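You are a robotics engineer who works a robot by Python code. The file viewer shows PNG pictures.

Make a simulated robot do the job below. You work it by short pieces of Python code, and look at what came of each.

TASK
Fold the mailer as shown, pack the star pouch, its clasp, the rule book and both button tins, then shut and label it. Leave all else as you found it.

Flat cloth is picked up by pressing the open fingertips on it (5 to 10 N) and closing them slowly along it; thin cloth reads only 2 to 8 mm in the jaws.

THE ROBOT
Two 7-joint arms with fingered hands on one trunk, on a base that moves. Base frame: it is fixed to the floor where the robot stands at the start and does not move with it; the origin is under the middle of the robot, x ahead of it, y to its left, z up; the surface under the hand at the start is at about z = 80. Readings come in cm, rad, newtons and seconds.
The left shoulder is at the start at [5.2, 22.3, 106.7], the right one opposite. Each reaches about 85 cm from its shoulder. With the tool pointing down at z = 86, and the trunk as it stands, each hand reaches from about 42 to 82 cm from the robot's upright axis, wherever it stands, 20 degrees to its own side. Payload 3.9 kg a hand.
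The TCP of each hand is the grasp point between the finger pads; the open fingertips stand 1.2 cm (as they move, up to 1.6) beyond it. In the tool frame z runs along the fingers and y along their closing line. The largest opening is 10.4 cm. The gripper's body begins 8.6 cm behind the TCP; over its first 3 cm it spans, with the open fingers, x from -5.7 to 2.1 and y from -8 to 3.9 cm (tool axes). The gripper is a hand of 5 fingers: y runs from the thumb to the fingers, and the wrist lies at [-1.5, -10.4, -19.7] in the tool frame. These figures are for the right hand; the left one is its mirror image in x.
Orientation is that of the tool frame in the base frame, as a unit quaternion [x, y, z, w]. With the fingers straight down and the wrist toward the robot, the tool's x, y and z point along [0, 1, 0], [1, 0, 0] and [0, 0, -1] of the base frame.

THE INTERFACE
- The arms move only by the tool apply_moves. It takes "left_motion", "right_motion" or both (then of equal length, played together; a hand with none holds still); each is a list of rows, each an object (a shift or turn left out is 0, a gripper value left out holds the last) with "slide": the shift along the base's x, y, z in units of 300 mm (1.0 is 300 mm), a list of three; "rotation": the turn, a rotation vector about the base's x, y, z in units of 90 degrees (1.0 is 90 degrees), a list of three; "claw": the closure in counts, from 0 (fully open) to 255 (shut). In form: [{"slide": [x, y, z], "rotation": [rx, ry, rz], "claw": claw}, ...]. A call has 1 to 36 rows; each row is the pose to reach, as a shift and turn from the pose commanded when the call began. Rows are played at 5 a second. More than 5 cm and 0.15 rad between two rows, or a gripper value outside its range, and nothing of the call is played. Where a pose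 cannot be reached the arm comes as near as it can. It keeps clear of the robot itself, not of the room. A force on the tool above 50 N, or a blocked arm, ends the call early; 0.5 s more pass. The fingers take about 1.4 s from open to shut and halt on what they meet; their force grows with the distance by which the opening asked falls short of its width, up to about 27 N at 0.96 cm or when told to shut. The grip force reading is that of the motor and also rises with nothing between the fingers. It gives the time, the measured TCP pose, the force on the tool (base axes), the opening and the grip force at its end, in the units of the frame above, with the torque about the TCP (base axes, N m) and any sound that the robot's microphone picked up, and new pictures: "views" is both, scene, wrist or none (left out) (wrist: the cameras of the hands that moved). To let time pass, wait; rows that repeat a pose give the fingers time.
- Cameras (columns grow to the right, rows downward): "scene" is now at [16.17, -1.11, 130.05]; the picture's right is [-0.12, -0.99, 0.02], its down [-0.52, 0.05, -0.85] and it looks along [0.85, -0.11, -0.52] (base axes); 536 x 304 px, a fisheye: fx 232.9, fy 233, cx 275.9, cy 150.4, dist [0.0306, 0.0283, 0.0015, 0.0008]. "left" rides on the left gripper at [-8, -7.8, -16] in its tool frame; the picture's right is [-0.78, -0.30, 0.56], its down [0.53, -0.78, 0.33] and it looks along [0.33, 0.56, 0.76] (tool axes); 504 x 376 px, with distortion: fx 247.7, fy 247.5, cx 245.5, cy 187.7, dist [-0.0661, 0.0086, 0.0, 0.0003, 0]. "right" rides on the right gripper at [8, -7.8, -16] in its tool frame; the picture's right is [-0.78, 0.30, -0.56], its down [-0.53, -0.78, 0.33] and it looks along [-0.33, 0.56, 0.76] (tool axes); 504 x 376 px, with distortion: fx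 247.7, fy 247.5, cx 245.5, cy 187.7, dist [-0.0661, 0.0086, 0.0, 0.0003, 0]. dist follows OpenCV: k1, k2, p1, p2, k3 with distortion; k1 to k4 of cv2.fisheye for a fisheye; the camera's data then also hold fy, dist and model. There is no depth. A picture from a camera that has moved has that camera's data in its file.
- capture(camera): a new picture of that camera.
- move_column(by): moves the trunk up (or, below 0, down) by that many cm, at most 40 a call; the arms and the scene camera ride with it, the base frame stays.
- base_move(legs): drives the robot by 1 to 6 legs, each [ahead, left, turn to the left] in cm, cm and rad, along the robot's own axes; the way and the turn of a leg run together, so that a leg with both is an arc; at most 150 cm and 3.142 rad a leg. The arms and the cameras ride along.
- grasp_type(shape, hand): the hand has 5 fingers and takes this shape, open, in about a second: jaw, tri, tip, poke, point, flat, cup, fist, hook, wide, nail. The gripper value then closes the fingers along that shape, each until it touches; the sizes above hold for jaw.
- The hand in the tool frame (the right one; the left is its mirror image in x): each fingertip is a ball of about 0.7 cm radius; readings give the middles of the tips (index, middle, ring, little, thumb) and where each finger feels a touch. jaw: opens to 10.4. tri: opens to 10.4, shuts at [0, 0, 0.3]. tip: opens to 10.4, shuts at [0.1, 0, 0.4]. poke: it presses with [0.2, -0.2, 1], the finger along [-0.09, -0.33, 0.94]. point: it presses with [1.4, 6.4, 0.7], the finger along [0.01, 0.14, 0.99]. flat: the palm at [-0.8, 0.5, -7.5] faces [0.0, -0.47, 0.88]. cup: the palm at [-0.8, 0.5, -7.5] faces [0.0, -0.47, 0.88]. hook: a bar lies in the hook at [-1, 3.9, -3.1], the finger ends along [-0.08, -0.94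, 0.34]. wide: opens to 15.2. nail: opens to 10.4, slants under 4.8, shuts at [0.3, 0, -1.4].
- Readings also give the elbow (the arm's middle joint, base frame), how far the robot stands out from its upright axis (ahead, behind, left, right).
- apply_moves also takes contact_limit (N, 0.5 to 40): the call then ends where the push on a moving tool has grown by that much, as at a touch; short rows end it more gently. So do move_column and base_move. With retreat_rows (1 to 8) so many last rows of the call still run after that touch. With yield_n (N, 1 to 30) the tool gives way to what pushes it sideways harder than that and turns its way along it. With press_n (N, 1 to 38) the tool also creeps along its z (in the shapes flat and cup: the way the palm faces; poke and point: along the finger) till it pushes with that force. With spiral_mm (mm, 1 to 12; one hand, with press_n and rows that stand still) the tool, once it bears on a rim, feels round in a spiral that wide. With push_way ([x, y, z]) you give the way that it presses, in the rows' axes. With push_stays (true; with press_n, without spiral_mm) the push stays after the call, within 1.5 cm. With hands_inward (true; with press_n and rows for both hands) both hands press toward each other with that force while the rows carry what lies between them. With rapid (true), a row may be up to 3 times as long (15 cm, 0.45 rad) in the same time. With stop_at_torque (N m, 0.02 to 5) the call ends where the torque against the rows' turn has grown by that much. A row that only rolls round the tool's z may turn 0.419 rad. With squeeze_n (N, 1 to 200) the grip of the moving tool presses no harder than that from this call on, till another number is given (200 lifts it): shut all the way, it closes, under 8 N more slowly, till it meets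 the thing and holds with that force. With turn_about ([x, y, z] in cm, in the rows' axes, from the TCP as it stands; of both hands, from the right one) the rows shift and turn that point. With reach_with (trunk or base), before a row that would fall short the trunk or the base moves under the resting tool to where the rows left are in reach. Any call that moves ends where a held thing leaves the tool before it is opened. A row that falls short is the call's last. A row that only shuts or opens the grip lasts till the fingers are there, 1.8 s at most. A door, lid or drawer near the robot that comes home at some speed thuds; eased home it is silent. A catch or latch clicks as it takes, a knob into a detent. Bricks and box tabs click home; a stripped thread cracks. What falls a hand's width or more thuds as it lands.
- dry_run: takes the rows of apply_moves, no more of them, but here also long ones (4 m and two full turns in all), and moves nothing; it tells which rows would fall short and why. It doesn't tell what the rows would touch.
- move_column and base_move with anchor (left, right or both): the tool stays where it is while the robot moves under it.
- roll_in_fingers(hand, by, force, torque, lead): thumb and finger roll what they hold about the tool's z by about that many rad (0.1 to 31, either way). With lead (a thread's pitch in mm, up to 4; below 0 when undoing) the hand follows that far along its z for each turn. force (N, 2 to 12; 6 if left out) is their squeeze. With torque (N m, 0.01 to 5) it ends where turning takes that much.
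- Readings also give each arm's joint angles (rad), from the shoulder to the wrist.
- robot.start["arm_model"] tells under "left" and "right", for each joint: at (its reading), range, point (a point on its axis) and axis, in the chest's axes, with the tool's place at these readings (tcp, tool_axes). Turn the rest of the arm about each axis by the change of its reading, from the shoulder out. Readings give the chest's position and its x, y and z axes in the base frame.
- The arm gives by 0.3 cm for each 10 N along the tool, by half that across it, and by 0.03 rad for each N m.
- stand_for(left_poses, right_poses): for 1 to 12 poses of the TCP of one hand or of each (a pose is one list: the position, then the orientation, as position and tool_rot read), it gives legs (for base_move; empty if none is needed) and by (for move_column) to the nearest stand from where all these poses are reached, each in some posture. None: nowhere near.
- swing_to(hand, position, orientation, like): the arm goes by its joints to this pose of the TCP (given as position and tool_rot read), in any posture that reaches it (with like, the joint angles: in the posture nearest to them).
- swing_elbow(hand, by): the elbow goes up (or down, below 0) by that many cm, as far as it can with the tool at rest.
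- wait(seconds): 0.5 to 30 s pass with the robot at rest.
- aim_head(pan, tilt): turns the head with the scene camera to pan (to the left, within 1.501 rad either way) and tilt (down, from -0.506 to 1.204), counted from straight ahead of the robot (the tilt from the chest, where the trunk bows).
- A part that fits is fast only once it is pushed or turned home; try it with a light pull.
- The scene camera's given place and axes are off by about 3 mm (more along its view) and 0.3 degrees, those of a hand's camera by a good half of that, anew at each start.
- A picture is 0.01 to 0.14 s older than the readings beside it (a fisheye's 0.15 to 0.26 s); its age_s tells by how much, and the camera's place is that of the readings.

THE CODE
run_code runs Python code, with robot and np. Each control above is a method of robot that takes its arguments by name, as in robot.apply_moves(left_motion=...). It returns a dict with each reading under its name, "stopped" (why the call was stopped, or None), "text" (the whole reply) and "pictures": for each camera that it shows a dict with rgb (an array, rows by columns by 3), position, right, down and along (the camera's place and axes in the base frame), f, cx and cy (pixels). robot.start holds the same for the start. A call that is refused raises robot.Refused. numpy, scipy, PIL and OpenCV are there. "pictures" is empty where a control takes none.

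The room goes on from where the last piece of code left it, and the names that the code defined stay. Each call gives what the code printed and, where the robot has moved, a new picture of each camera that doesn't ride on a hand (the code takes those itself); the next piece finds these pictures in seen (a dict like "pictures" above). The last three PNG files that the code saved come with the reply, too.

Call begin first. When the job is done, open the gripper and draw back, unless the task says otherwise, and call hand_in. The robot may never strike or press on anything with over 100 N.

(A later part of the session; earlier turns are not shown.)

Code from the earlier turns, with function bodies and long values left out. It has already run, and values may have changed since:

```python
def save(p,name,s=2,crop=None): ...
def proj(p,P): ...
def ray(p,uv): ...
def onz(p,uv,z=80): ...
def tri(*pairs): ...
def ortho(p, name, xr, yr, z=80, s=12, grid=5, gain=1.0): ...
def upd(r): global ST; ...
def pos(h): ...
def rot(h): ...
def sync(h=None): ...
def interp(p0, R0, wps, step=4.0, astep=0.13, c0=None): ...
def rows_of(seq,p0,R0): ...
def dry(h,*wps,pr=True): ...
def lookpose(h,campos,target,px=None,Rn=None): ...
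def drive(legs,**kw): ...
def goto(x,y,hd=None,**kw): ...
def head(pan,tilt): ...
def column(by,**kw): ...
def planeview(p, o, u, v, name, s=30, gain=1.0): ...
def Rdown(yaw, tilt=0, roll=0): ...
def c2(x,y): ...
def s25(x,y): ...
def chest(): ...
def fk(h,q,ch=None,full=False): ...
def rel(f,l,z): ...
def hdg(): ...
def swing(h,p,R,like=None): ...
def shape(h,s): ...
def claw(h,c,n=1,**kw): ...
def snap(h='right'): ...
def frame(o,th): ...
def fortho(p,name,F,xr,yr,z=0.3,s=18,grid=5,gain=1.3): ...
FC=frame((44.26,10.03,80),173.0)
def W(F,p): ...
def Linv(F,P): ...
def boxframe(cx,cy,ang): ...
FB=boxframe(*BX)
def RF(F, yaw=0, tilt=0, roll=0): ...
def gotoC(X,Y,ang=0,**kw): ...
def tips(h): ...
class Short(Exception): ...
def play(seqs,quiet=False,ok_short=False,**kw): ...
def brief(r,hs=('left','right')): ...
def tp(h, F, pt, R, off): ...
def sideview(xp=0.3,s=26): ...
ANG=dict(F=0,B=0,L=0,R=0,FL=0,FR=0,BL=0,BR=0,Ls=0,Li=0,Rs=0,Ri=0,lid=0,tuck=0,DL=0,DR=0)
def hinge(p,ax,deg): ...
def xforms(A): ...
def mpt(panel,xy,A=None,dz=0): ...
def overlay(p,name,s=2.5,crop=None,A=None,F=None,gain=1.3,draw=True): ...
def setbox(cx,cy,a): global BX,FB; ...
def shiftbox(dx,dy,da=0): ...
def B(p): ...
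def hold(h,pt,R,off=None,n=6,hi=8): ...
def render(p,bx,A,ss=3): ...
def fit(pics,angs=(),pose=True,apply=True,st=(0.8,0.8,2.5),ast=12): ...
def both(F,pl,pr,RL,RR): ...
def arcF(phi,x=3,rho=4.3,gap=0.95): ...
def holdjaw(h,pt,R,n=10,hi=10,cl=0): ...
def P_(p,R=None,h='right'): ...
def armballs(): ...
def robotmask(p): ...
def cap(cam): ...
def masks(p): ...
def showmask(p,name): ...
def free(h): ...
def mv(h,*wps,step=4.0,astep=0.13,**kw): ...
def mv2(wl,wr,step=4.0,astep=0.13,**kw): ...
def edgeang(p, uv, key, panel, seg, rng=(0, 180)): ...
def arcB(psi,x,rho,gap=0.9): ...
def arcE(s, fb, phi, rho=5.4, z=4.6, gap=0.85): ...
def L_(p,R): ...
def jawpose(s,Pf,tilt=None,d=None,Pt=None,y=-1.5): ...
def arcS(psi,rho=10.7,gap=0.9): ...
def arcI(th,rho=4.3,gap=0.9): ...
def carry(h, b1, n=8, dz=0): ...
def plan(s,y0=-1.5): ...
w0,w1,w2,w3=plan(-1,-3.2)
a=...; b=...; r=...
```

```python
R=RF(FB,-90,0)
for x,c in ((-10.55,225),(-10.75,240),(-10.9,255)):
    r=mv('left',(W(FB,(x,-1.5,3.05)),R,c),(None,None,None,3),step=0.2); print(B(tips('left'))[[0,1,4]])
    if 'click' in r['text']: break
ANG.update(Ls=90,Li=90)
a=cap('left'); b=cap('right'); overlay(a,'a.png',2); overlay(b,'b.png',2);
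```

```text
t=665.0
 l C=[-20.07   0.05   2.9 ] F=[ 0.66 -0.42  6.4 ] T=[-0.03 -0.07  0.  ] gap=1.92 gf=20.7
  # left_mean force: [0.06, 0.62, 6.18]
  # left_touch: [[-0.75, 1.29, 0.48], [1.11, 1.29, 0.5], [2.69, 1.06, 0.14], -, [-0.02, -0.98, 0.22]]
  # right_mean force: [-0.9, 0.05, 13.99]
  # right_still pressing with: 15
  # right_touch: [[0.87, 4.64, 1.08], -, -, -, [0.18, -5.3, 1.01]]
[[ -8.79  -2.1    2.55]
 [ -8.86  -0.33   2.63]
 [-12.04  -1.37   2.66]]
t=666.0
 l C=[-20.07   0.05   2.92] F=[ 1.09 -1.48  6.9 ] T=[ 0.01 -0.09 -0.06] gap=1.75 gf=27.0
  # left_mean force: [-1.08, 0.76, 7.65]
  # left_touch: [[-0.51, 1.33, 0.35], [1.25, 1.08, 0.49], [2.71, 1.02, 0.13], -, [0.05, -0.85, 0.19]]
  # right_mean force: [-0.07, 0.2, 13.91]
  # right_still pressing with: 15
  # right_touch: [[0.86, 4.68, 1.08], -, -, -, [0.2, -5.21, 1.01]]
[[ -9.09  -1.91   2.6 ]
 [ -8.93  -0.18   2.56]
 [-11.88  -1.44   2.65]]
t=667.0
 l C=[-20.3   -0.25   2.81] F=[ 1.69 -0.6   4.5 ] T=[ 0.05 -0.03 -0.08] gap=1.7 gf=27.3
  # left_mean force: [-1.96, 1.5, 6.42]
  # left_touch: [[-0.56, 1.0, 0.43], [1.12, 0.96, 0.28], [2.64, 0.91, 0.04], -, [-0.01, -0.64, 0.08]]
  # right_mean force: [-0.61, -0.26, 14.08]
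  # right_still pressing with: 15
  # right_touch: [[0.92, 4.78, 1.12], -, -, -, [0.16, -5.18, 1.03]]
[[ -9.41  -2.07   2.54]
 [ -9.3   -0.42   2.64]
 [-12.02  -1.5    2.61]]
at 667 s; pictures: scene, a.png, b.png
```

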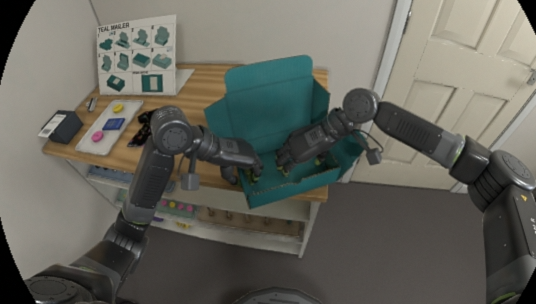

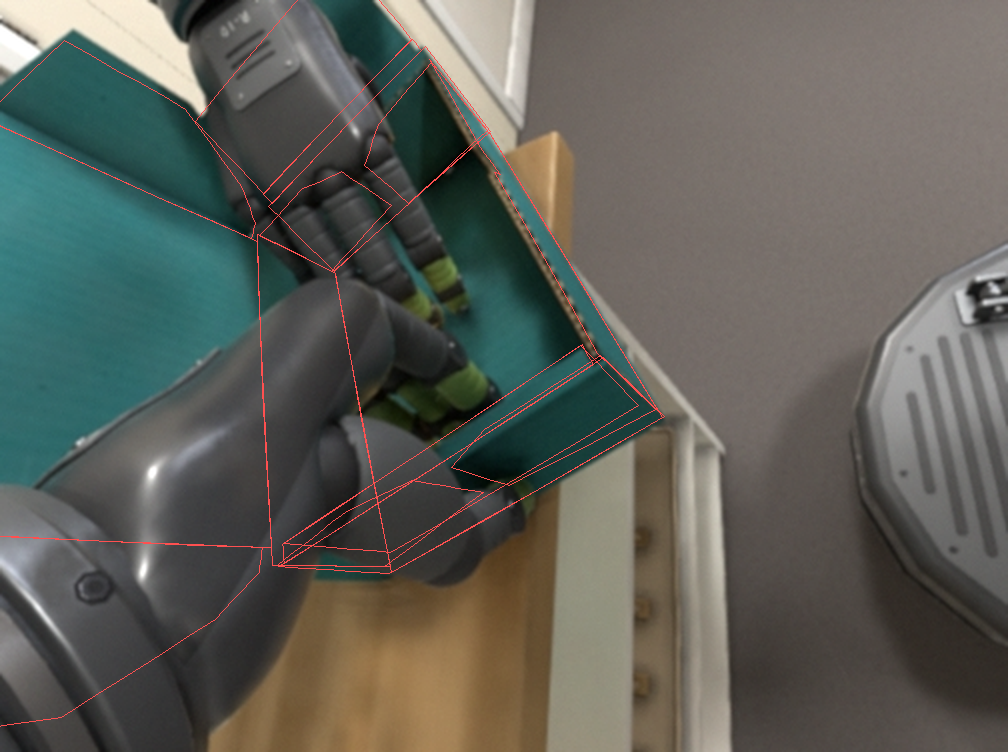

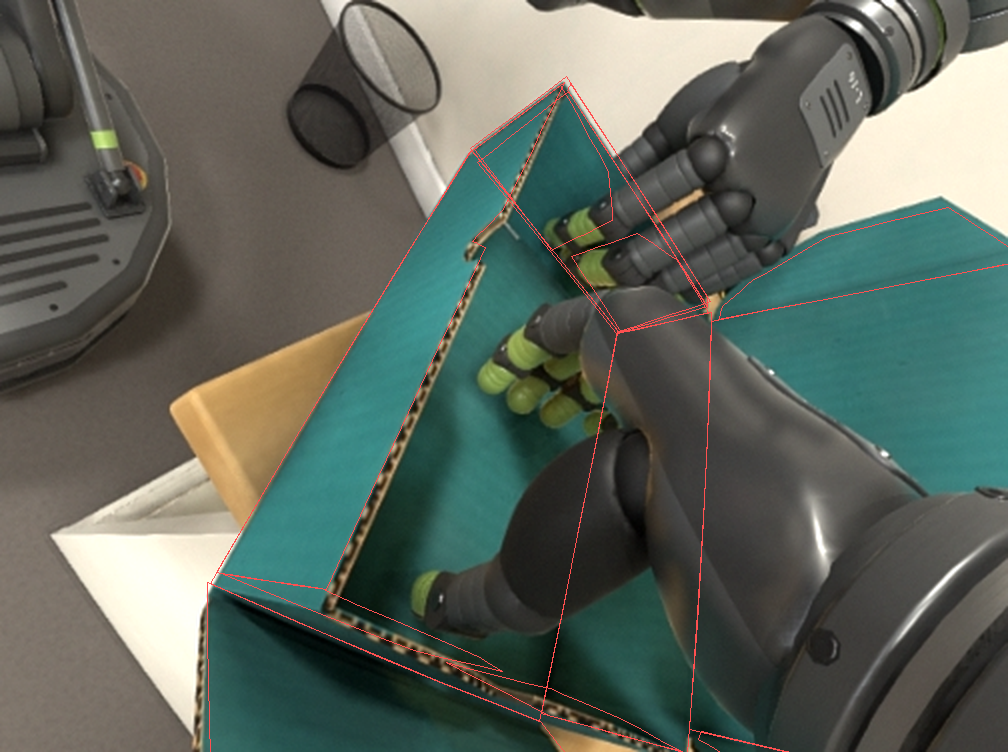

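```python
for z in (3.25,3.45,3.65):
    r=mv('left',(W(FB,(-10.85,-1.5,z)),R,255),(None,None,None,4),step=0.2); print(B(tips('left'))[[0,1,4]])
    if 'click' in r['text'] or r['left_contact_force'][2]<-3: break
b=cap('right'); overlay(b,'b.png',6,crop=(220,60,360,170),draw=False,gain=1.8);
```

```text
t=670.2
 l C=[-20.66  -0.17   2.76] F=[-3.02 -1.68  1.  ] T=[-0.01 -0.   -0.04] gap=1.16 gf=26.8
  # left_mean force: [3.57, 1.15, -0.09]
  # left_touch: [[-0.5, 0.69, 0.21], [1.01, 0.58, 0.17], [2.72, 0.55, -0.12], -, [0.01, -0.38, 0.13]]
  # right_mean force: [-1.1, 0.74, 15.12]
  # right_still pressing with: 15
  # right_touch: [[0.86, 4.66, 1.11], -, -, -, [0.17, -5.36, 1.06]]
[[-10.13  -1.73   2.43]
 [-10.14  -0.29   2.59]
 [-12.07  -1.29   2.66]]
t=671.3
 l C=[-20.66  -0.18   2.81] F=[-3.19 -1.9  -0.4 ] T=[-0.01 -0.02 -0.04] gap=1.17 gf=27.2
  # left_mean force: [3.05, 0.83, 0.11]
  # left_touch: [[-0.54, 0.57, 0.3], [1.05, 0.61, 0.14], [2.7, 0.5, -0.06], -, [-0.02, -0.45, 0.13]]
  # right_mean force: [-1.08, 0.5, 14.8]
  # right_still pressing with: 15
  # right_touch: [[0.87, 4.76, 1.08], -, -, -, [0.18, -5.37, 0.98]]
[[-10.13  -1.74   2.48]
 [-10.07  -0.34   2.57]
 [-12.02  -1.27   2.72]]
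t=672.4
 l C=[-20.6   -0.16   2.91] F=[-3.12 -1.69  0.2 ] T=[-0.02  0.01 -0.06] gap=1.16 gf=26.5
  # left_mean force: [3.23, 2.07, -0.11]
  # left_touch: [[-0.51, 0.55, 0.36], [1.0, 0.49, 0.17], [2.72, 0.53, -0.12], -, [0.02, -0.46, 0.13]]
  # right_mean force: [-1.47, 0.28, 14.86]
  # right_still pressing with: 15
  # right_touch: [[0.85, 4.71, 1.14], -, -, -, [0.24, -5.26, 0.95]]
[[-10.07  -1.75   2.58]
 [-10.05  -0.39   2.7 ]
 [-11.98  -1.34   2.83]]
at 672 s; pictures: scene, b.png
```

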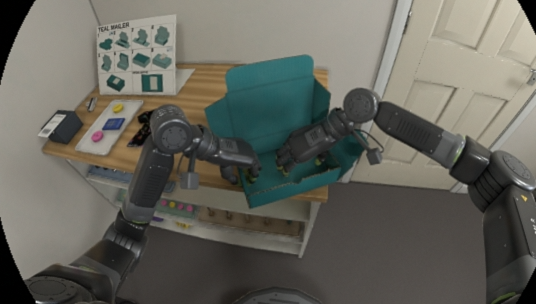

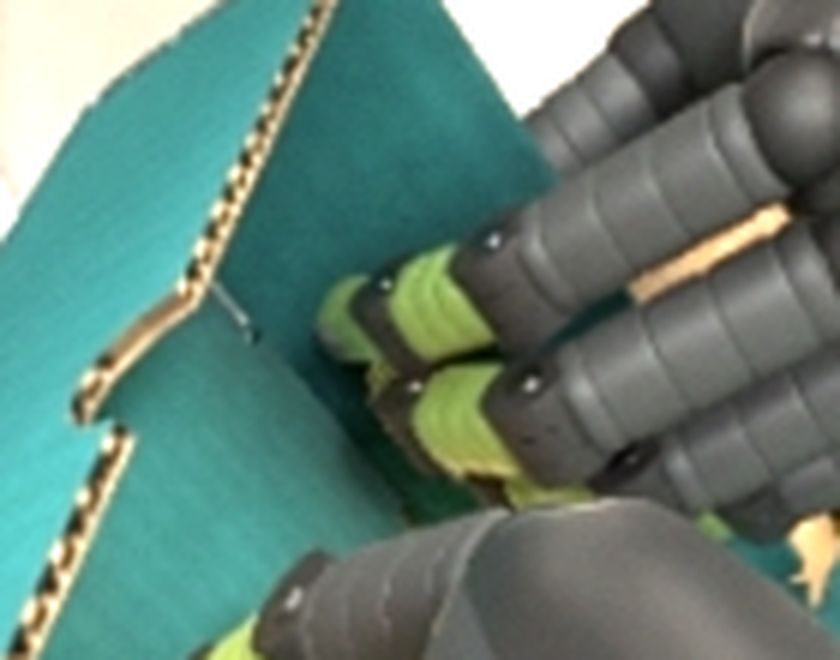

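```python
sync('left')
r=mv('left',(pos('left')+FB[1]@[-0.15,0,-0.3],None,255),(None,None,None,4),step=0.1); print(r['text'][-600:])
r=mv('left',(None,None,215,3)); print(B(tips('left'))[[0,1,4]])
b=cap('right'); overlay(b,'b.png',6,crop=(220,60,360,170),draw=False,gain=1.8);
```

```text
t=674.1
 l C=[-20.57  -0.16   2.74] F=[-1.85 -1.34 -0.3 ] T=[-0.02  0.02 -0.01] gap=1.16 gf=26.9
  # left_mean force: [2.03, 1.12, -0.07]
  # left_touch: [[-0.49, 0.58, 0.3], [0.99, 0.58, 0.17], [2.72, 0.59, -0.16], -, [0.03, -0.36, 0.1]]
  # right_mean force: [-1.04, 0.65, 14.81]
  # right_still pressing with: 15
  # right_touch: [[1.01, 4.66, 1.05], -, -, -, [0.17, -5.27, 1.01]]
.35, 0.47], [-2.79, 4.52, -0.09], [-4.18, 4.29, -1.24], [-0.2, -4.64, 0.17]]
right_touch: [[1.01, 4.66, 1.05], -, -, -, [0.17, -5.27, 1.01]]
right_joint angles: [1.463, 0.482, -1.464, 1.536, 1.88, -1.066, -1.215]
right_elbow: [16.47, 20.77, 101.46]
left joints allow a turn about the tool's z of: [3.316, -1.047]
trunk travel left (down, up): [-20.5, 18.7]
robot x, y, heading: [56.32, 50.17, -1.691]
stands out: [56.3, 41.4, 44.3, 42.5]
chest position: [56.13, 49.23, 108.7]
chest axes: [[-0.1236, -0.9843, -0.126], [0.9922, -0.1245, -0.0007], [-0.015, -0.1251, 0.992]]
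head pan, tilt: [0.15, 0.752]
t=675.9
 l C=[-20.48  -0.11   3.06] F=[ 0.49  0.97 -0.9 ] T=[0.   0.   0.03] gap=1.71 gf=0.1
  # left_mean force: [0.57, 0.42, -1.0]
  # left_touch: [[-0.48, 0.55, 0.37], [0.91, 0.51, 0.11], -, -, [-0.01, -0.49, 0.15]]
  # right_mean force: [-0.76, 0.24, 14.81]
  # right_still pressing with: 15
  # right_touch: [[0.87, 4.79, 1.12], -, -, -, [0.25, -5.2, 0.99]]
  # heard: click, click
[[ -9.75  -1.81   2.82]
 [ -9.76  -0.32   2.87]
 [-12.19  -1.34   2.98]]
at 676 s; pictures: scene, b.png
```

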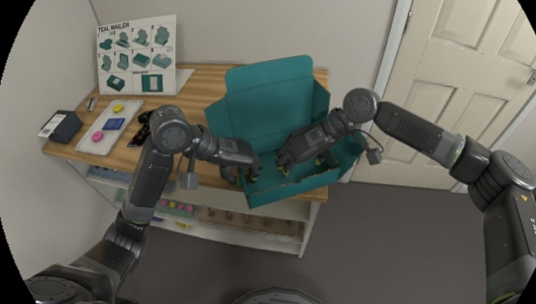

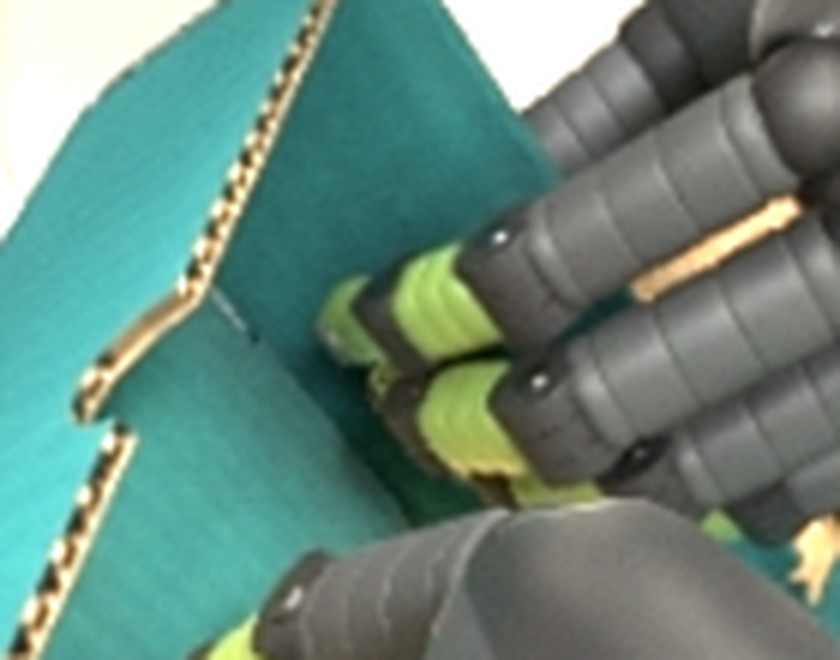

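```python
r=mv('left',(None,None,150,3))
r=mv('left',(pos('left')+[0,0,9],None),(W(FB,(-20,-3,16)),RF(FB,-70,10)),step=2)
ANG.update(L=90,Ls=90,Li=90)
a=cap('left'); b=cap('right'); fit([a,b],['B','R']); overlay(a,'a.png',2); overlay(b,'b.png',2,draw=False);
```

```text
t=677.3
 l C=[-20.47  -0.12   3.08] F=[-0.3  -0.04  0.4 ] T=[ 0.01 -0.03  0.  ] gap=4.13 gf=0.0
  # left_mean force: [0.02, 0.25, -0.04]
  # right_mean force: [-0.77, 0.2, 14.61]
  # right_still pressing with: 15
  # right_touch: [[0.88, 4.7, 1.11], -, -, -, [0.17, -5.19, 0.96]]
t=680.0
 l C=[-27.93  -5.91  15.79] F=[ 0.38 -0.66  0.3 ] T=[ 0.01 -0.02  0.  ] gap=4.13 gf=0.1
  # right_still pressing with: 15
  # right_touch: [[0.88, 4.74, 1.13], -, -, -, [0.23, -5.25, 1.01]]
fit [-11.14   6.31  27.19] {'B': np.float64(86.2), 'R': np.float64(60.3)} cost 11606 -> 10095
at 680 s; pictures: scene, a.png, b.png
```

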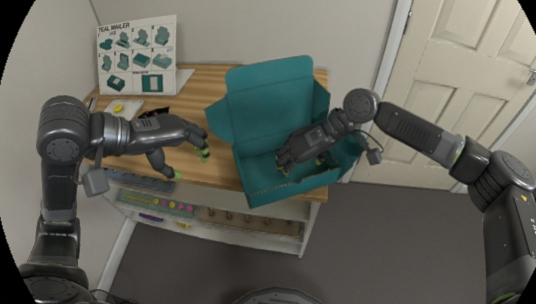

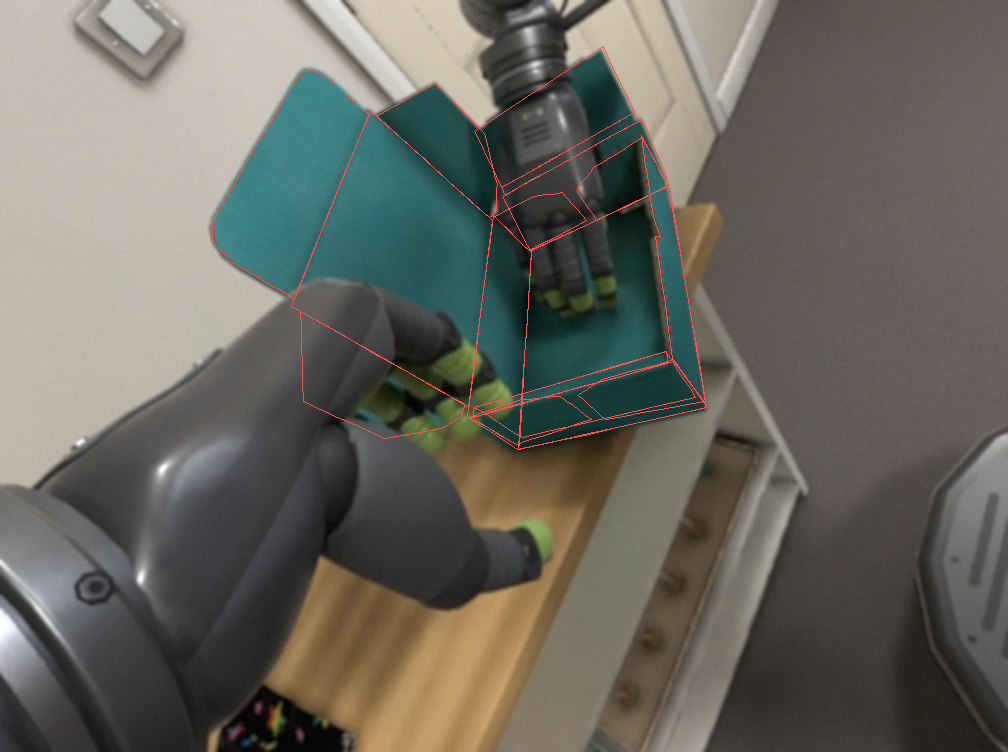

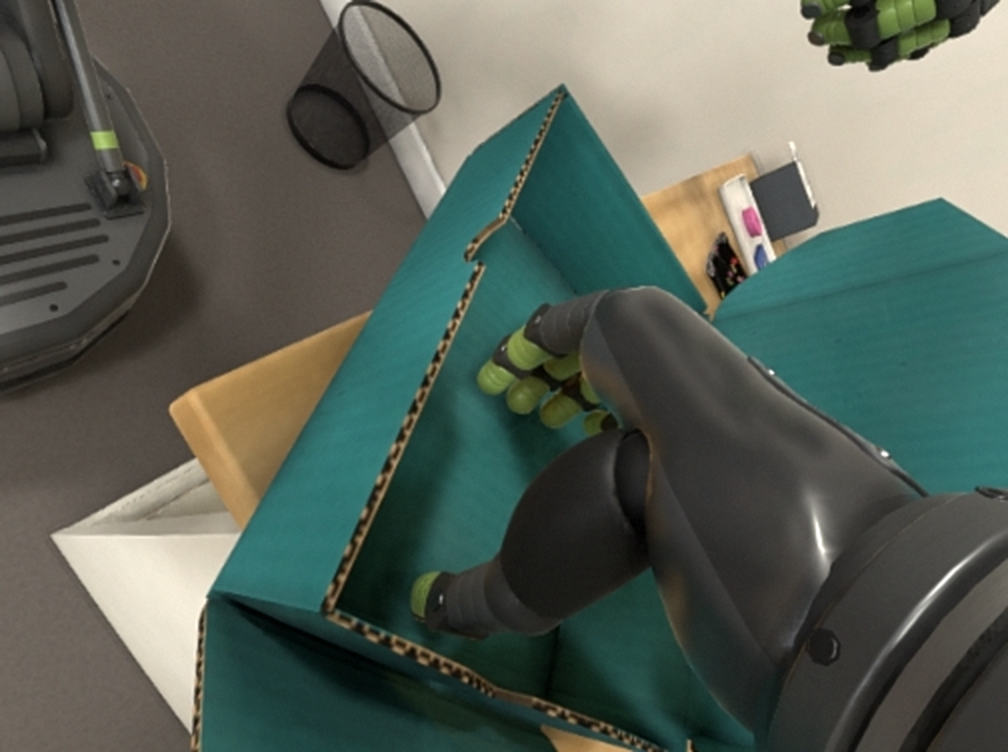

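```python
mv('right',(pos('right')+[0,0,11],None),(W(FC,(8,-2,18)),RF(FC,40,5)),step=2.5,quiet=True)
R=RF(FB,-90)
mv('left',(W(FB,(-10.9,-2,12)),R,140),(W(FB,(-10.9,-2,4.6)),R),quiet=True)
r=mv('left',(None,None,255,3),squeeze_n=20)
b1=(-24,13,0)
w=carry('left',b1,dz=0.4); d=dry('left',*w)
r=mv('left',(pos('left')+[0,0,0.4],None),*w,step=0.8,astep=0.04); setbox(*b1)
a=cap('left'); b=cap('right'); fit([a,b,cap('scene')],['B'],st=(1.5,1.5,6)); overlay(a,'a.png',2); overlay(b,'b.png',2);
```

```text
t=689.2
 l C=[-19.88  -0.54   4.58] F=[-0.45 -0.46 -0.3 ] T=[0.01 0.01 0.03] gap=0.41 gf=19.8
  # left_mean force: [-0.02, 0.06, -0.07]
  # left_touch: [[-0.83, 0.57, 0.43], [1.0, 0.42, 0.31], [2.58, 0.11, 0.08], -, [-0.09, -0.5, 0.28]]
  # right_mean force: [0.15, -0.11, -0.09]
left 8 rows: every row is in reach
left fingertips at the last pose, as now bent (base frame): [[76.7, -4.3, 84.5], [76.5, -6.1, 84.5], [76.5, -7.7, 84.9], [76.6, -9.3, 86.1], [78.5, -5.1, 84.6]]
t=695.0
 l C=[-34.92  10.95   4.93] F=[ 0.45  0.46 -1.  ] T=[ 0.01 -0.02  0.  ] gap=0.41 gf=19.6
  # left_touch: [[-0.89, 0.39, 0.46], [1.03, 0.44, 0.31], [2.75, 0.23, -0.04], -, [0.02, -0.51, 0.3]]
fit [-24.35  14.18   5.98] {'B': np.float64(86.9)} cost 12437 -> 4473
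at 695 s; pictures: scene, a.png, b.png
```

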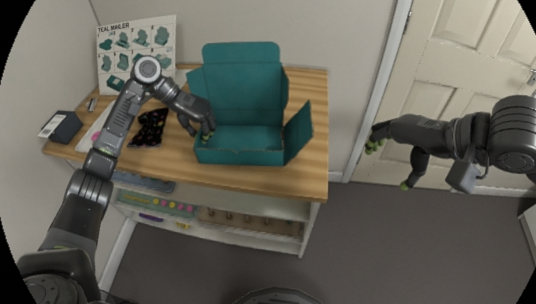

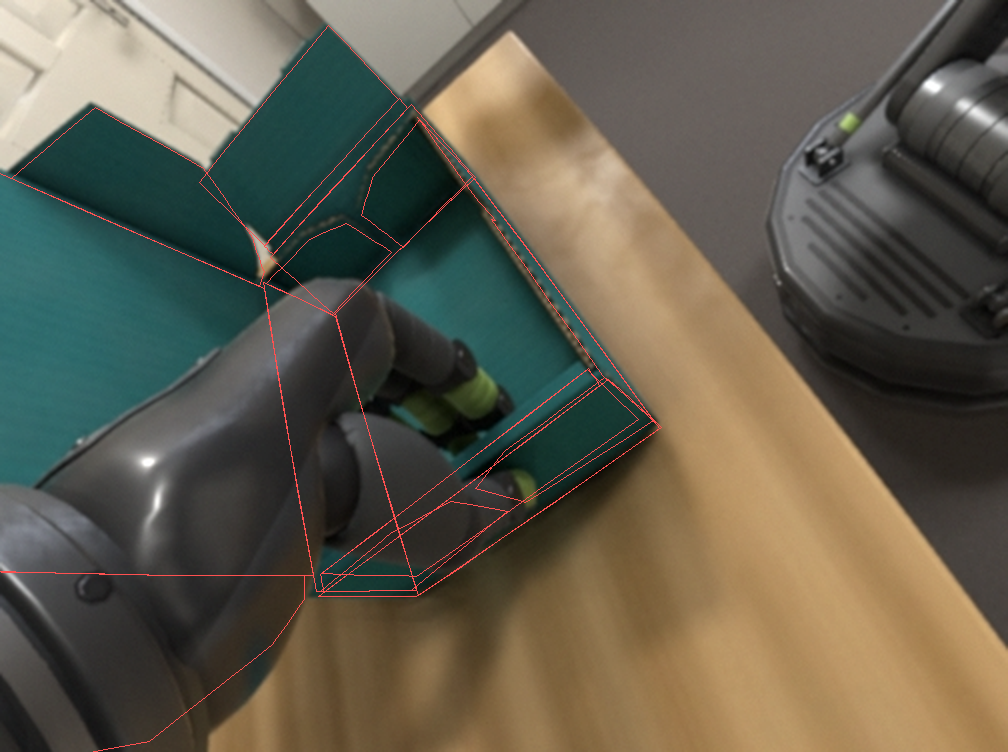

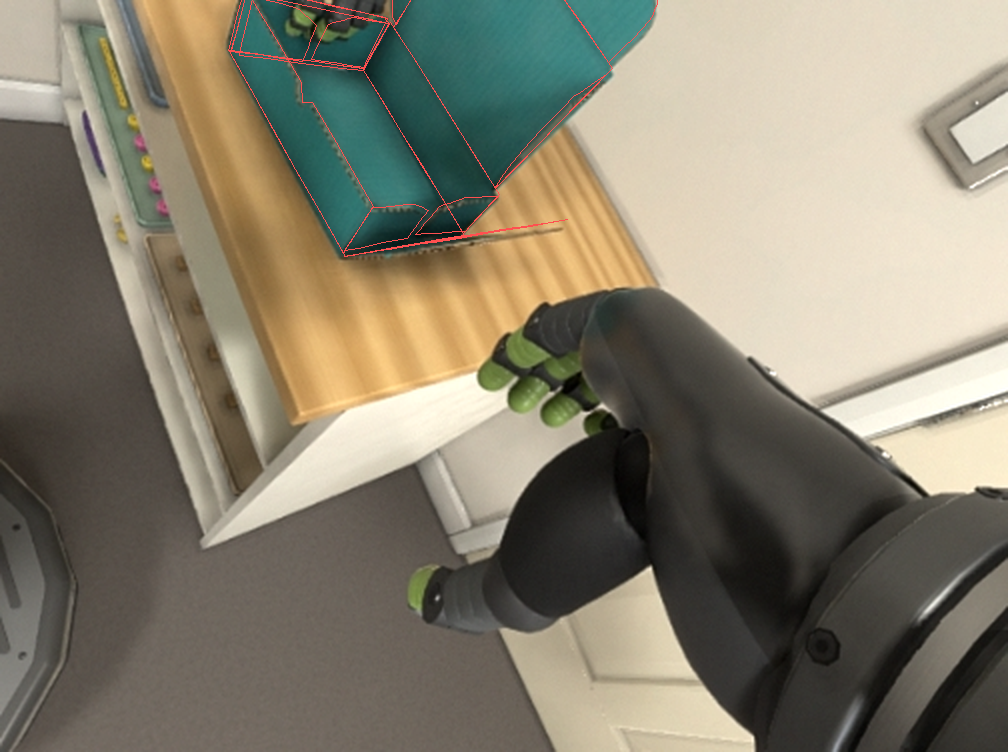

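```python
mv('left',(pos('left')+[0,0,-0.35],None),quiet=True)
mv('left',(None,None,140,2),quiet=True,squeeze_n=200)
mv('left',(pos('left')+[0,0,9],None),(W(FB,(-12,-4,15)),RF(FB,-80,0)),step=2.5,quiet=True)
gotoC(-17,-38)
head(0.05,0.7)
shape('right','point')
a=cap('left'); b=cap('right'); fit([a,b],['B'])
RH=RF(FB,-90,1.5,12)
mv('left',(W(FB,(-1.5,-2,13)),RH,10),quiet=True)
holdjaw('left',(-1.5,-1.5),RH,n=18,hi=11,cl=10)
RP=RF(FB,0,30)
mv('right',P_((20,-6,21),RF(FB,15,20)),P_((8.5,-1,16)),quiet=True)
a=cap('left'); b=cap('right'); fit([a,b],['B','lid','DR']); overlay(a,'a.png',2); overlay(b,'b.png',2);
```

```text
base [65.63, 45.11, -1.694] None
right point [[1.38, 6.42, -0.11], [-1.02, -0.72, -5.17], [-2.54, -1.06, -6.06], [-3.69, -1.15, -6.18], [1.92, 3.46, -2.71]] 0.03 [45.66, 8.42, 97.01] None
fit [-24.21  14.31   6.16] {'B': np.float64(87.5)} cost 3746 -> 3503
t=711.1
 l C=[-25.39  12.64   1.24] F=[-1.73 -0.72 18.7 ] T=[-0.12  0.56 -0.07] gap=9.32 gf=0.1
  # left_mean force: [-0.55, 1.01, 15.58]
  # left_still pressing with: 18
  # left_touch: [[-0.97, 6.12, 0.82], [0.69, 6.09, 1.16], -, -, [-0.26, -6.55, 0.7]]
  # right_mean force: [0.11, 0.11, 0.12]
fit [-24.11  14.01   5.89] {'B': np.float64(86.9), 'lid': np.float64(-1.9), 'DR': np.float64(74.4)} cost 13433 -> 10547
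at 714 s; pictures: scene, a.png, b.png
```

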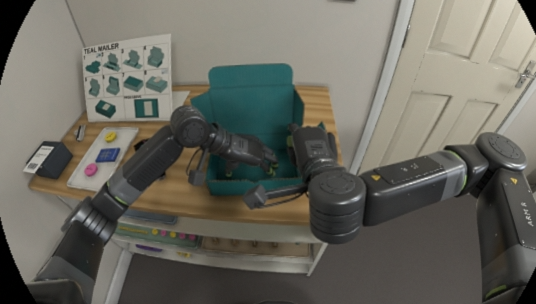

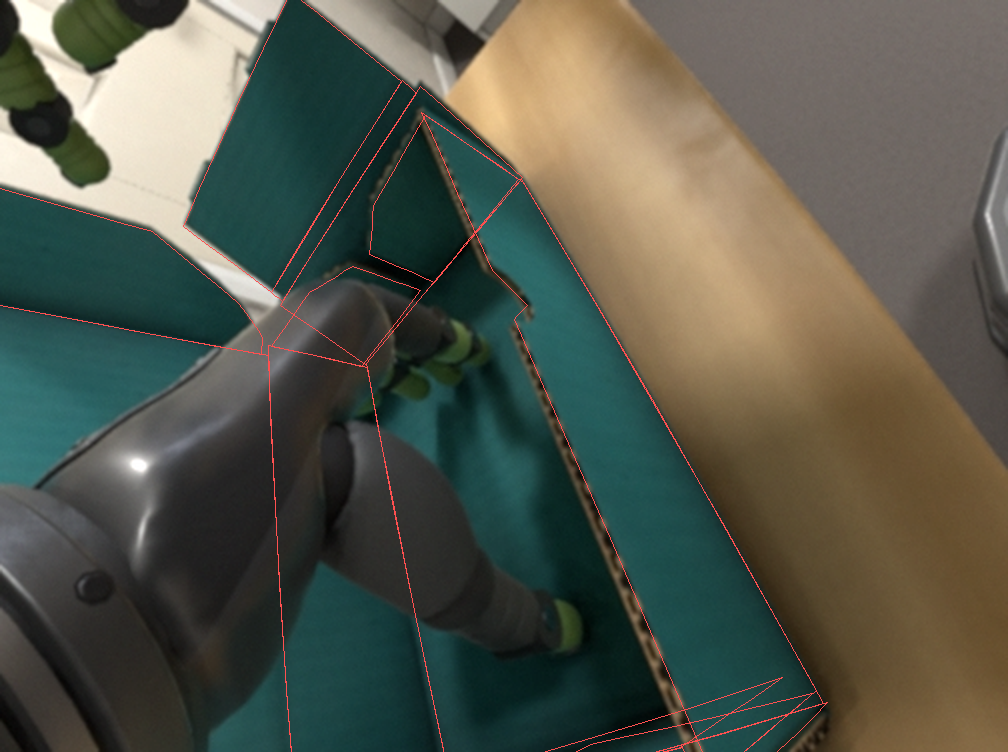

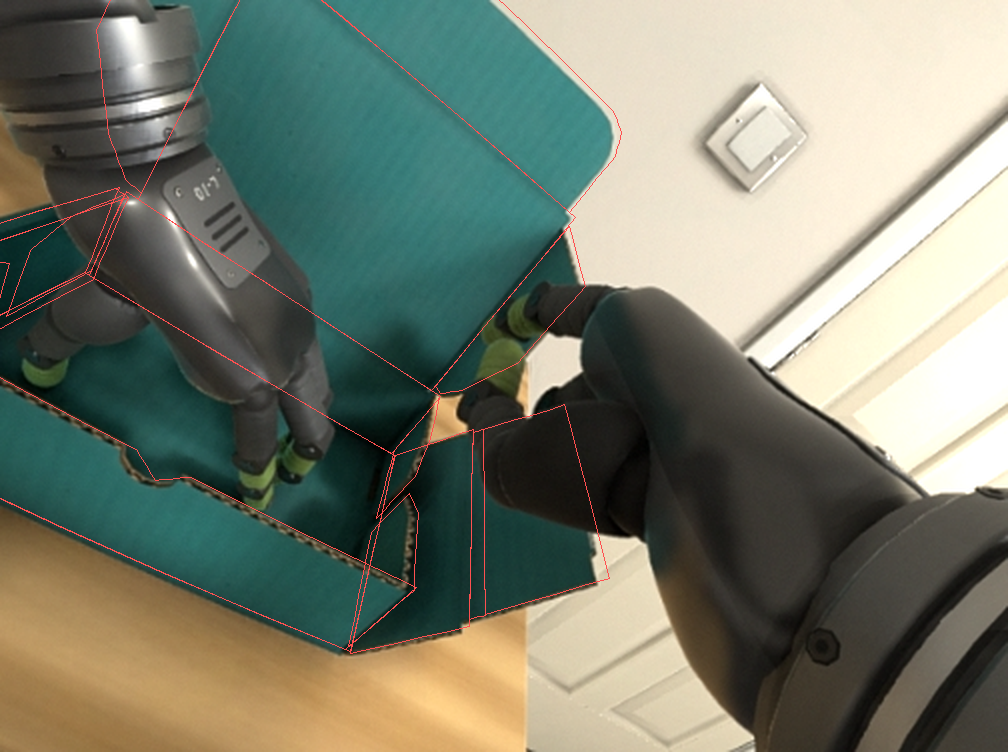

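```python
r=mv('right',P_((9.2,4.5,15.3)),P_((10.6,4.4,15.3)),P_((11.9,4.7,15.3)),P_((13.1,5.8,15.3)),P_((13.9,8,15.2)),P_((13.9,10.5,14.9)),(None,None,None,3),step=0.6)
print(B(tips('right')[0]))
ANG.update(DR=15,lid=-18)
a=cap('left'); b=cap('right'); fit([a,b],['B','lid','DR'],pose=False); overlay(a,'a.png',2); overlay(b,'b.png',2);
```

```text
t=722.7
 r C=[-9.41 20.62 11.78] F=[ 1.13 -0.97  0.6 ] T=[ 0.09  0.07 -0.04] gap=0.0 gf=0.0
  # left_mean force: [-0.06, 0.09, 18.34]
  # left_still pressing with: 18
  # left_touch: [[-0.91, 5.85, 1.04], -, -, -, [-0.29, -6.58, 0.74]]
  # right_mean force: [-0.54, 1.03, -0.08]
  # right_touch: [[1.85, 6.89, 0.56], -, -, -, -]
[13.84 10.52 14.98]
fit [-24.11  14.01   5.89] {'B': np.float64(82.6), 'lid': np.float64(-8.8), 'DR': np.float64(-15.0)} cost 12055 -> 10245
at 723 s; pictures: scene, a.png, b.png
```

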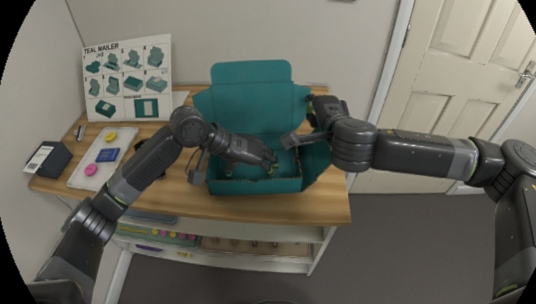

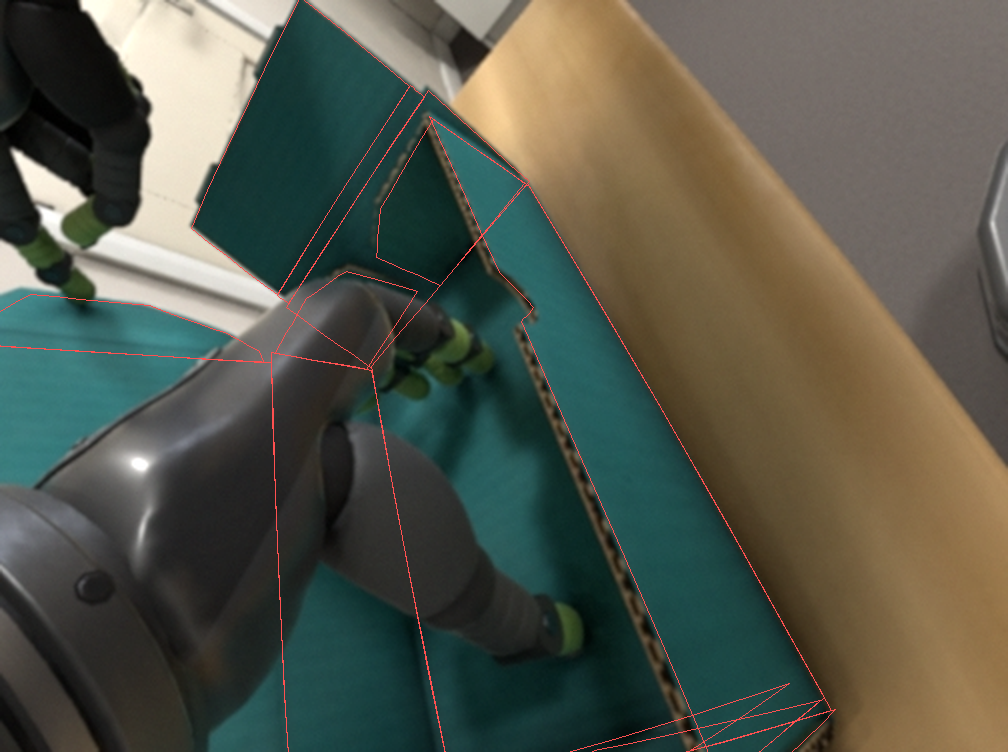

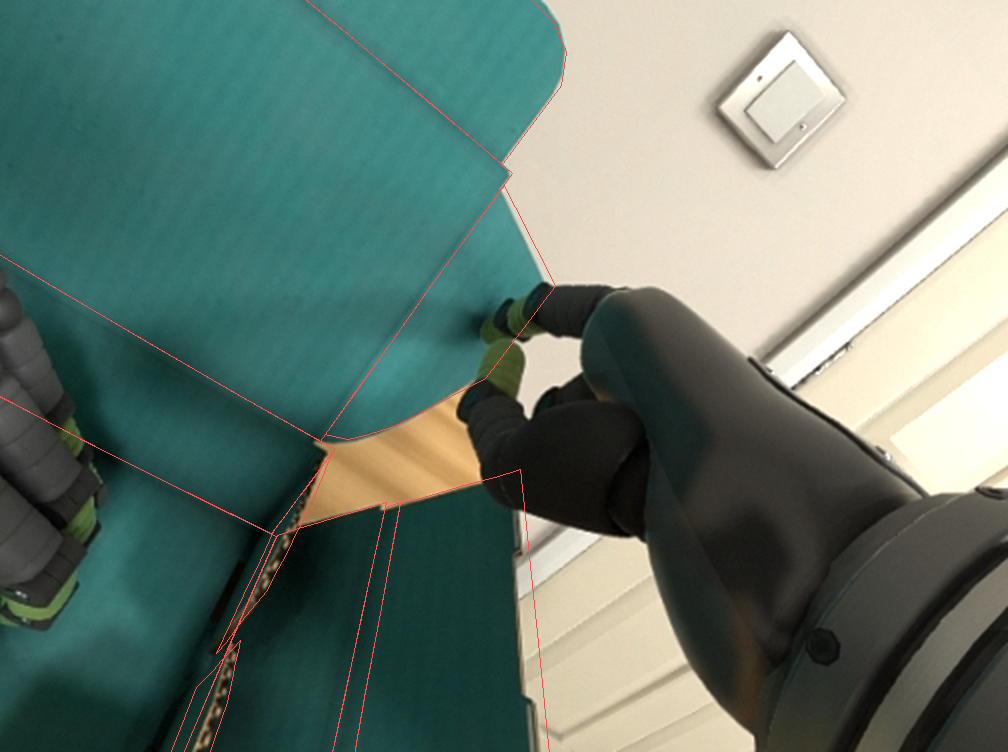

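```python
r=mv('right',P_((13.5,11.8,14.8)),(None,None,None,3),step=0.5,quiet=True)
r=mv('right',P_((14,7,15.3)),P_((15,1,17)),step=1,quiet=True)
upd(robot.wait(seconds=2))
ANG.update(DR=0,lid=-4,B=85)
a=cap('left'); b=cap('right'); fit([a,b],['B','lid','DR'],pose=False); overlay(a,'a.png',2); overlay(b,'b.png',2);
```

```text
fit [-24.11  14.01   5.89] {'B': np.float64(80.7), 'lid': np.float64(-2.7), 'DR': np.float64(6.6)} cost 9876 -> 9523
at 732 s; pictures: scene, a.png, b.png
```

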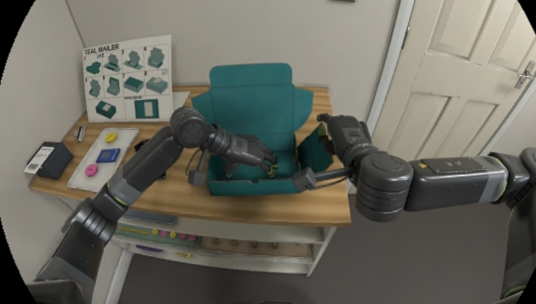

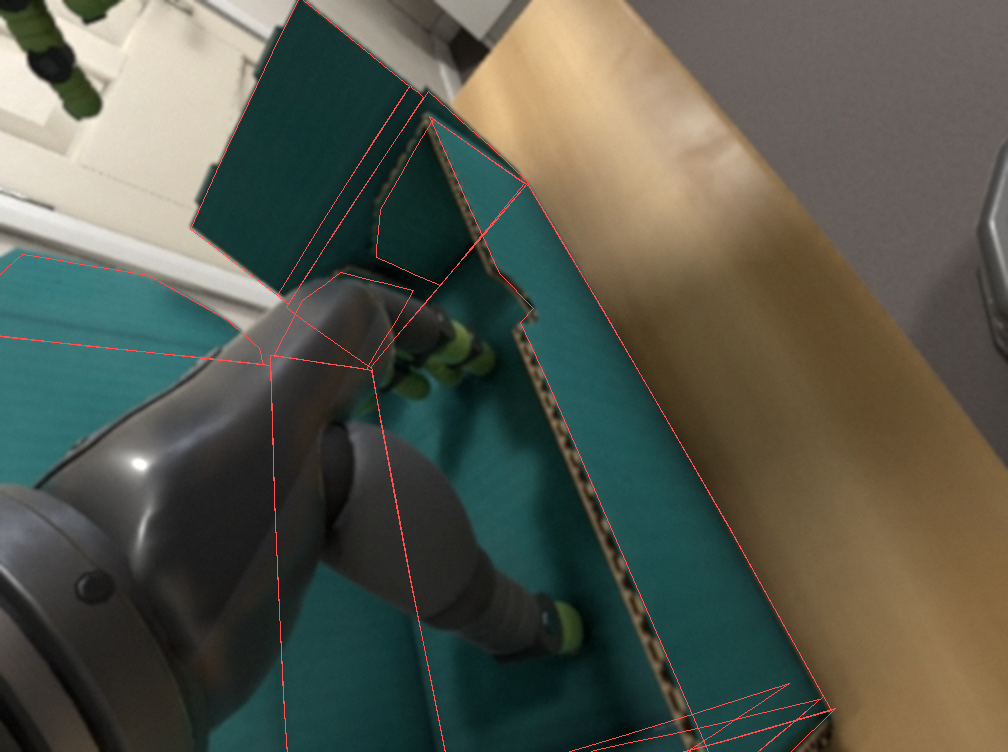

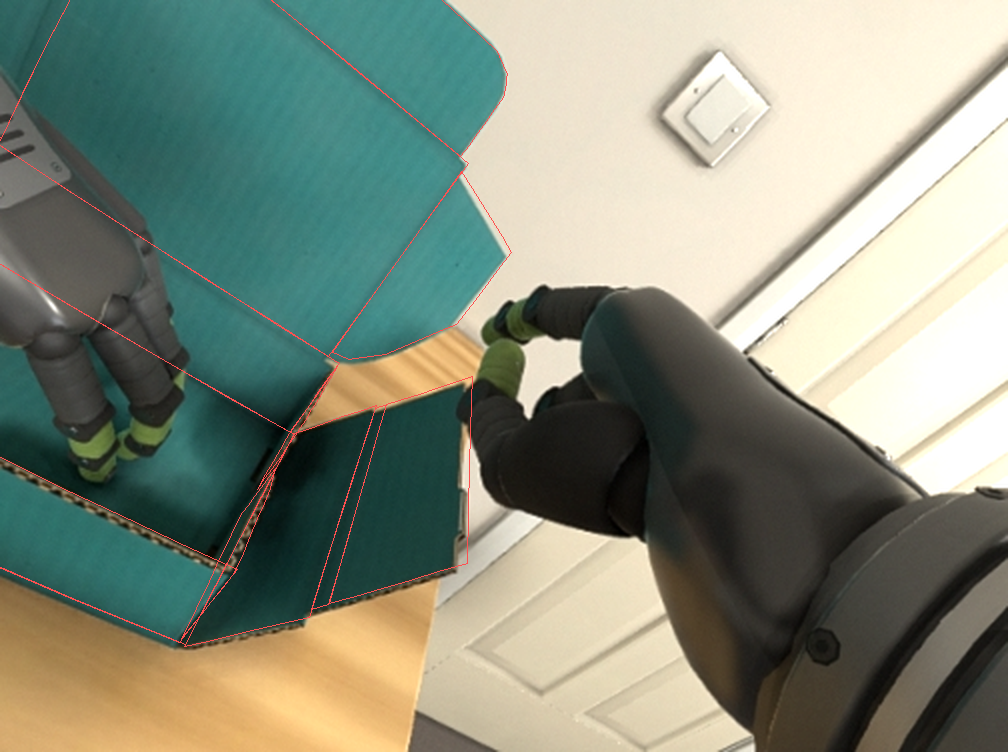

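```python
mv('right',P_((26,-2,18),RF(FB,70,25)),quiet=True)
mv('left',(pos('left')+[0,0,2],None),quiet=True)
mv('left',(None,None,70,2),quiet=True)
holdjaw('left',(-4,-1),RH,n=15,hi=3.4,cl=70)
shape('right','jaw')
mv('right',jawpose(1,(25,12),40,8),jawpose(1,(23,8),40,8),quiet=True,squeeze_n=200)
a=cap('left'); b=cap('right'); fit([a,b],['B','DR','R'])
w0,w1,w2,w3=plan(1)
r=mv('right',*w1[6:],(None,None,None,3),step=0.8); print(B(tips('right')))
ANG.update(R=89,Rs=14,Ri=14)
a=cap('left'); b=cap('right'); overlay(a,'a.png',2); overlay(b,'b.png',2);
```

```text
t=743.4
 l C=[-27.93  12.6    1.48] F=[-0.88 -3.53 17.2 ] T=[-0.1   0.44  0.04] gap=7.65 gf=0.0
  # left_mean force: [0.32, 2.31, 13.58]
  # left_still pressing with: 15
  # left_touch: [[-1.07, 4.79, 1.08], -, -, -, [-0.33, -5.12, 1.09]]
  # right_mean force: [-0.13, -0.09, -0.01]
right jaw [[0.68, 5.9, 0.31], [-1.12, 5.49, 0.28], [-2.73, 5.09, 0.21], [-4.41, 4.6, -1.43], [0.12, -5.63, 0.36]] 9.58 [34.56, -3.34, 95.35] None
fit [-24.31  14.18   5.72] {'B': np.float64(85.0), 'DR': np.float64(-3.9), 'R': np.float64(60.6)} cost 6762 -> 4998
t=751.4
 r C=[-10.57  14.26   8.7 ] F=[ 2.42  0.8  -0.3 ] T=[-0.01 -0.    0.01] gap=6.48 gf=0.0
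  # left_mean force: [0.8, 1.28, 14.9]
  # left_still pressing with: 15
  # left_touch: [[-1.07, 4.86, 1.12], -, -, -, [-0.4, -5.15, 1.04]]
  # right_mean force: [-2.29, -0.19, 0.31]
  # right_touch: [[1.0, 4.2, 1.23], -, -, -, -]
[[10.39 -1.83 10.95]
 [10.47 -0.21 10.88]
 [10.59  1.49 11.32]
 [11.11  3.03 12.42]
 [16.63 -1.35  5.85]]
at 751 s; pictures: scene, a.png, b.png
```

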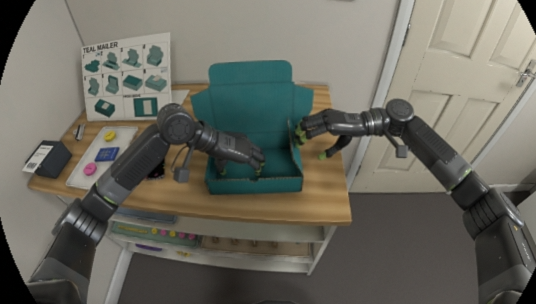

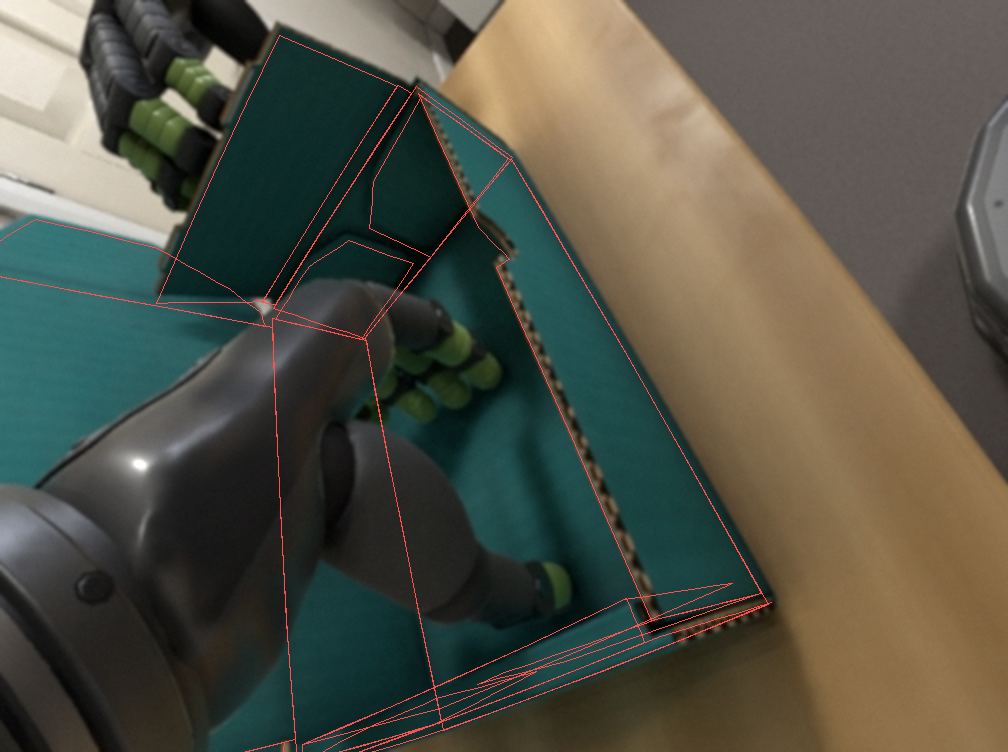

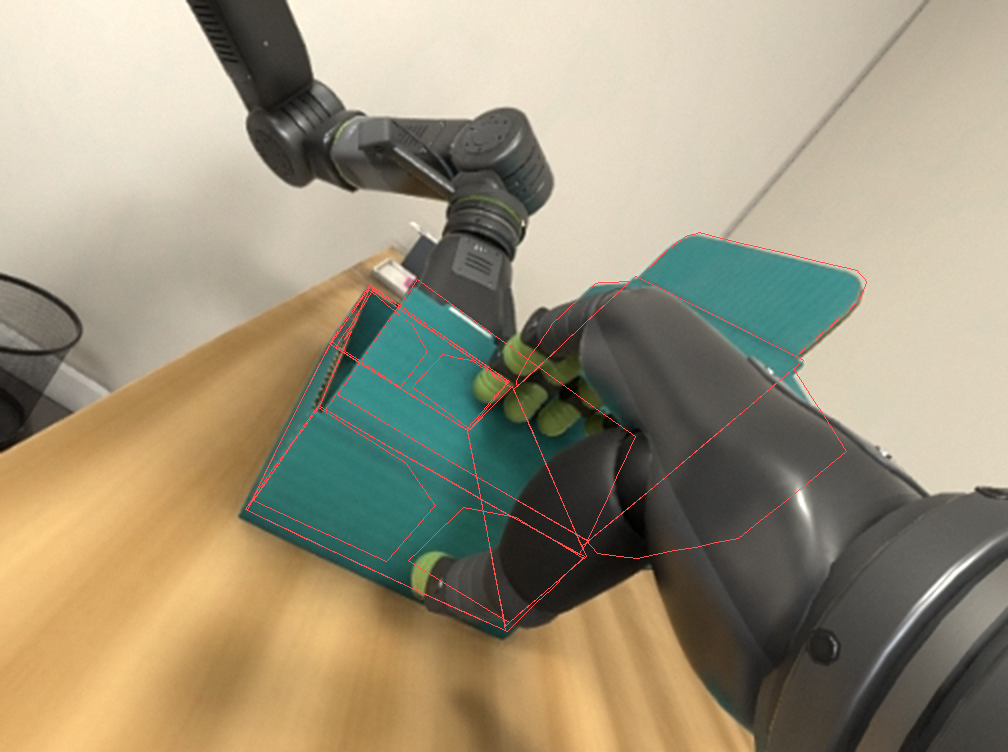

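```python
r=mv('right',*w2,(None,None,None,3),step=0.5); print(B(tips('right')))
ANG.update(R=90,Rs=45,Ri=45); overlay(cap('left'),'a.png',2)
if np.linalg.norm(r['right_contact_force'])<7:
    r=mv('right',*w3[:3],(None,None,None,3),step=0.4); print(B(tips('right')))
    ANG.update(Rs=70,Ri=65)
    a=cap('left'); b=cap('right'); overlay(a,'b.png',2); overlay(b,'c.png',2)
```

```text
t=755.2
 r C=[-14.75  13.69   6.71] F=[1.19 0.95 2.  ] T=[ 0.03  0.05 -0.04] gap=5.2 gf=0.1
  # left_mean force: [0.79, 1.36, 15.22]
  # left_still pressing with: 15
  # left_touch: [[-0.93, 4.87, 1.24], -, -, -, [-0.39, -5.08, 1.17]]
  # right_mean force: [-0.87, -0.14, 1.75]
  # right_touch: [-, [-1.03, 3.2, 1.21], -, -, [-0.03, -2.79, 0.69]]
[[ 6.5  -2.01  8.06]
 [ 6.46 -0.31  8.08]
 [ 6.6   1.35  8.45]
 [ 7.05  2.88  9.63]
 [12.27 -1.42  4.68]]
t=757.2
 r C=[-14.78  13.65   4.83] F=[2.09 1.06 3.3 ] T=[0.01 0.01 0.03] gap=3.85 gf=5.3
  # left_mean force: [0.1, 2.0, 14.67]
  # left_still pressing with: 15
  # left_touch: [[-0.93, 4.72, 1.15], -, -, -, [-0.26, -5.2, 1.11]]
  # right_mean force: [-1.66, -0.14, 3.92]
  # right_touch: [[0.64, 2.24, 0.76], [-1.1, 2.62, 1.21], -, -, [0.02, -2.08, 0.39]]
[[ 6.8  -2.05  4.7 ]
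 [ 6.57 -0.34  4.72]
 [ 7.17  1.28  5.09]
 [ 7.11  2.69  6.28]
 [12.05 -1.48  4.18]]
at 757 s; pictures: scene, a.png, b.png, c.png
```

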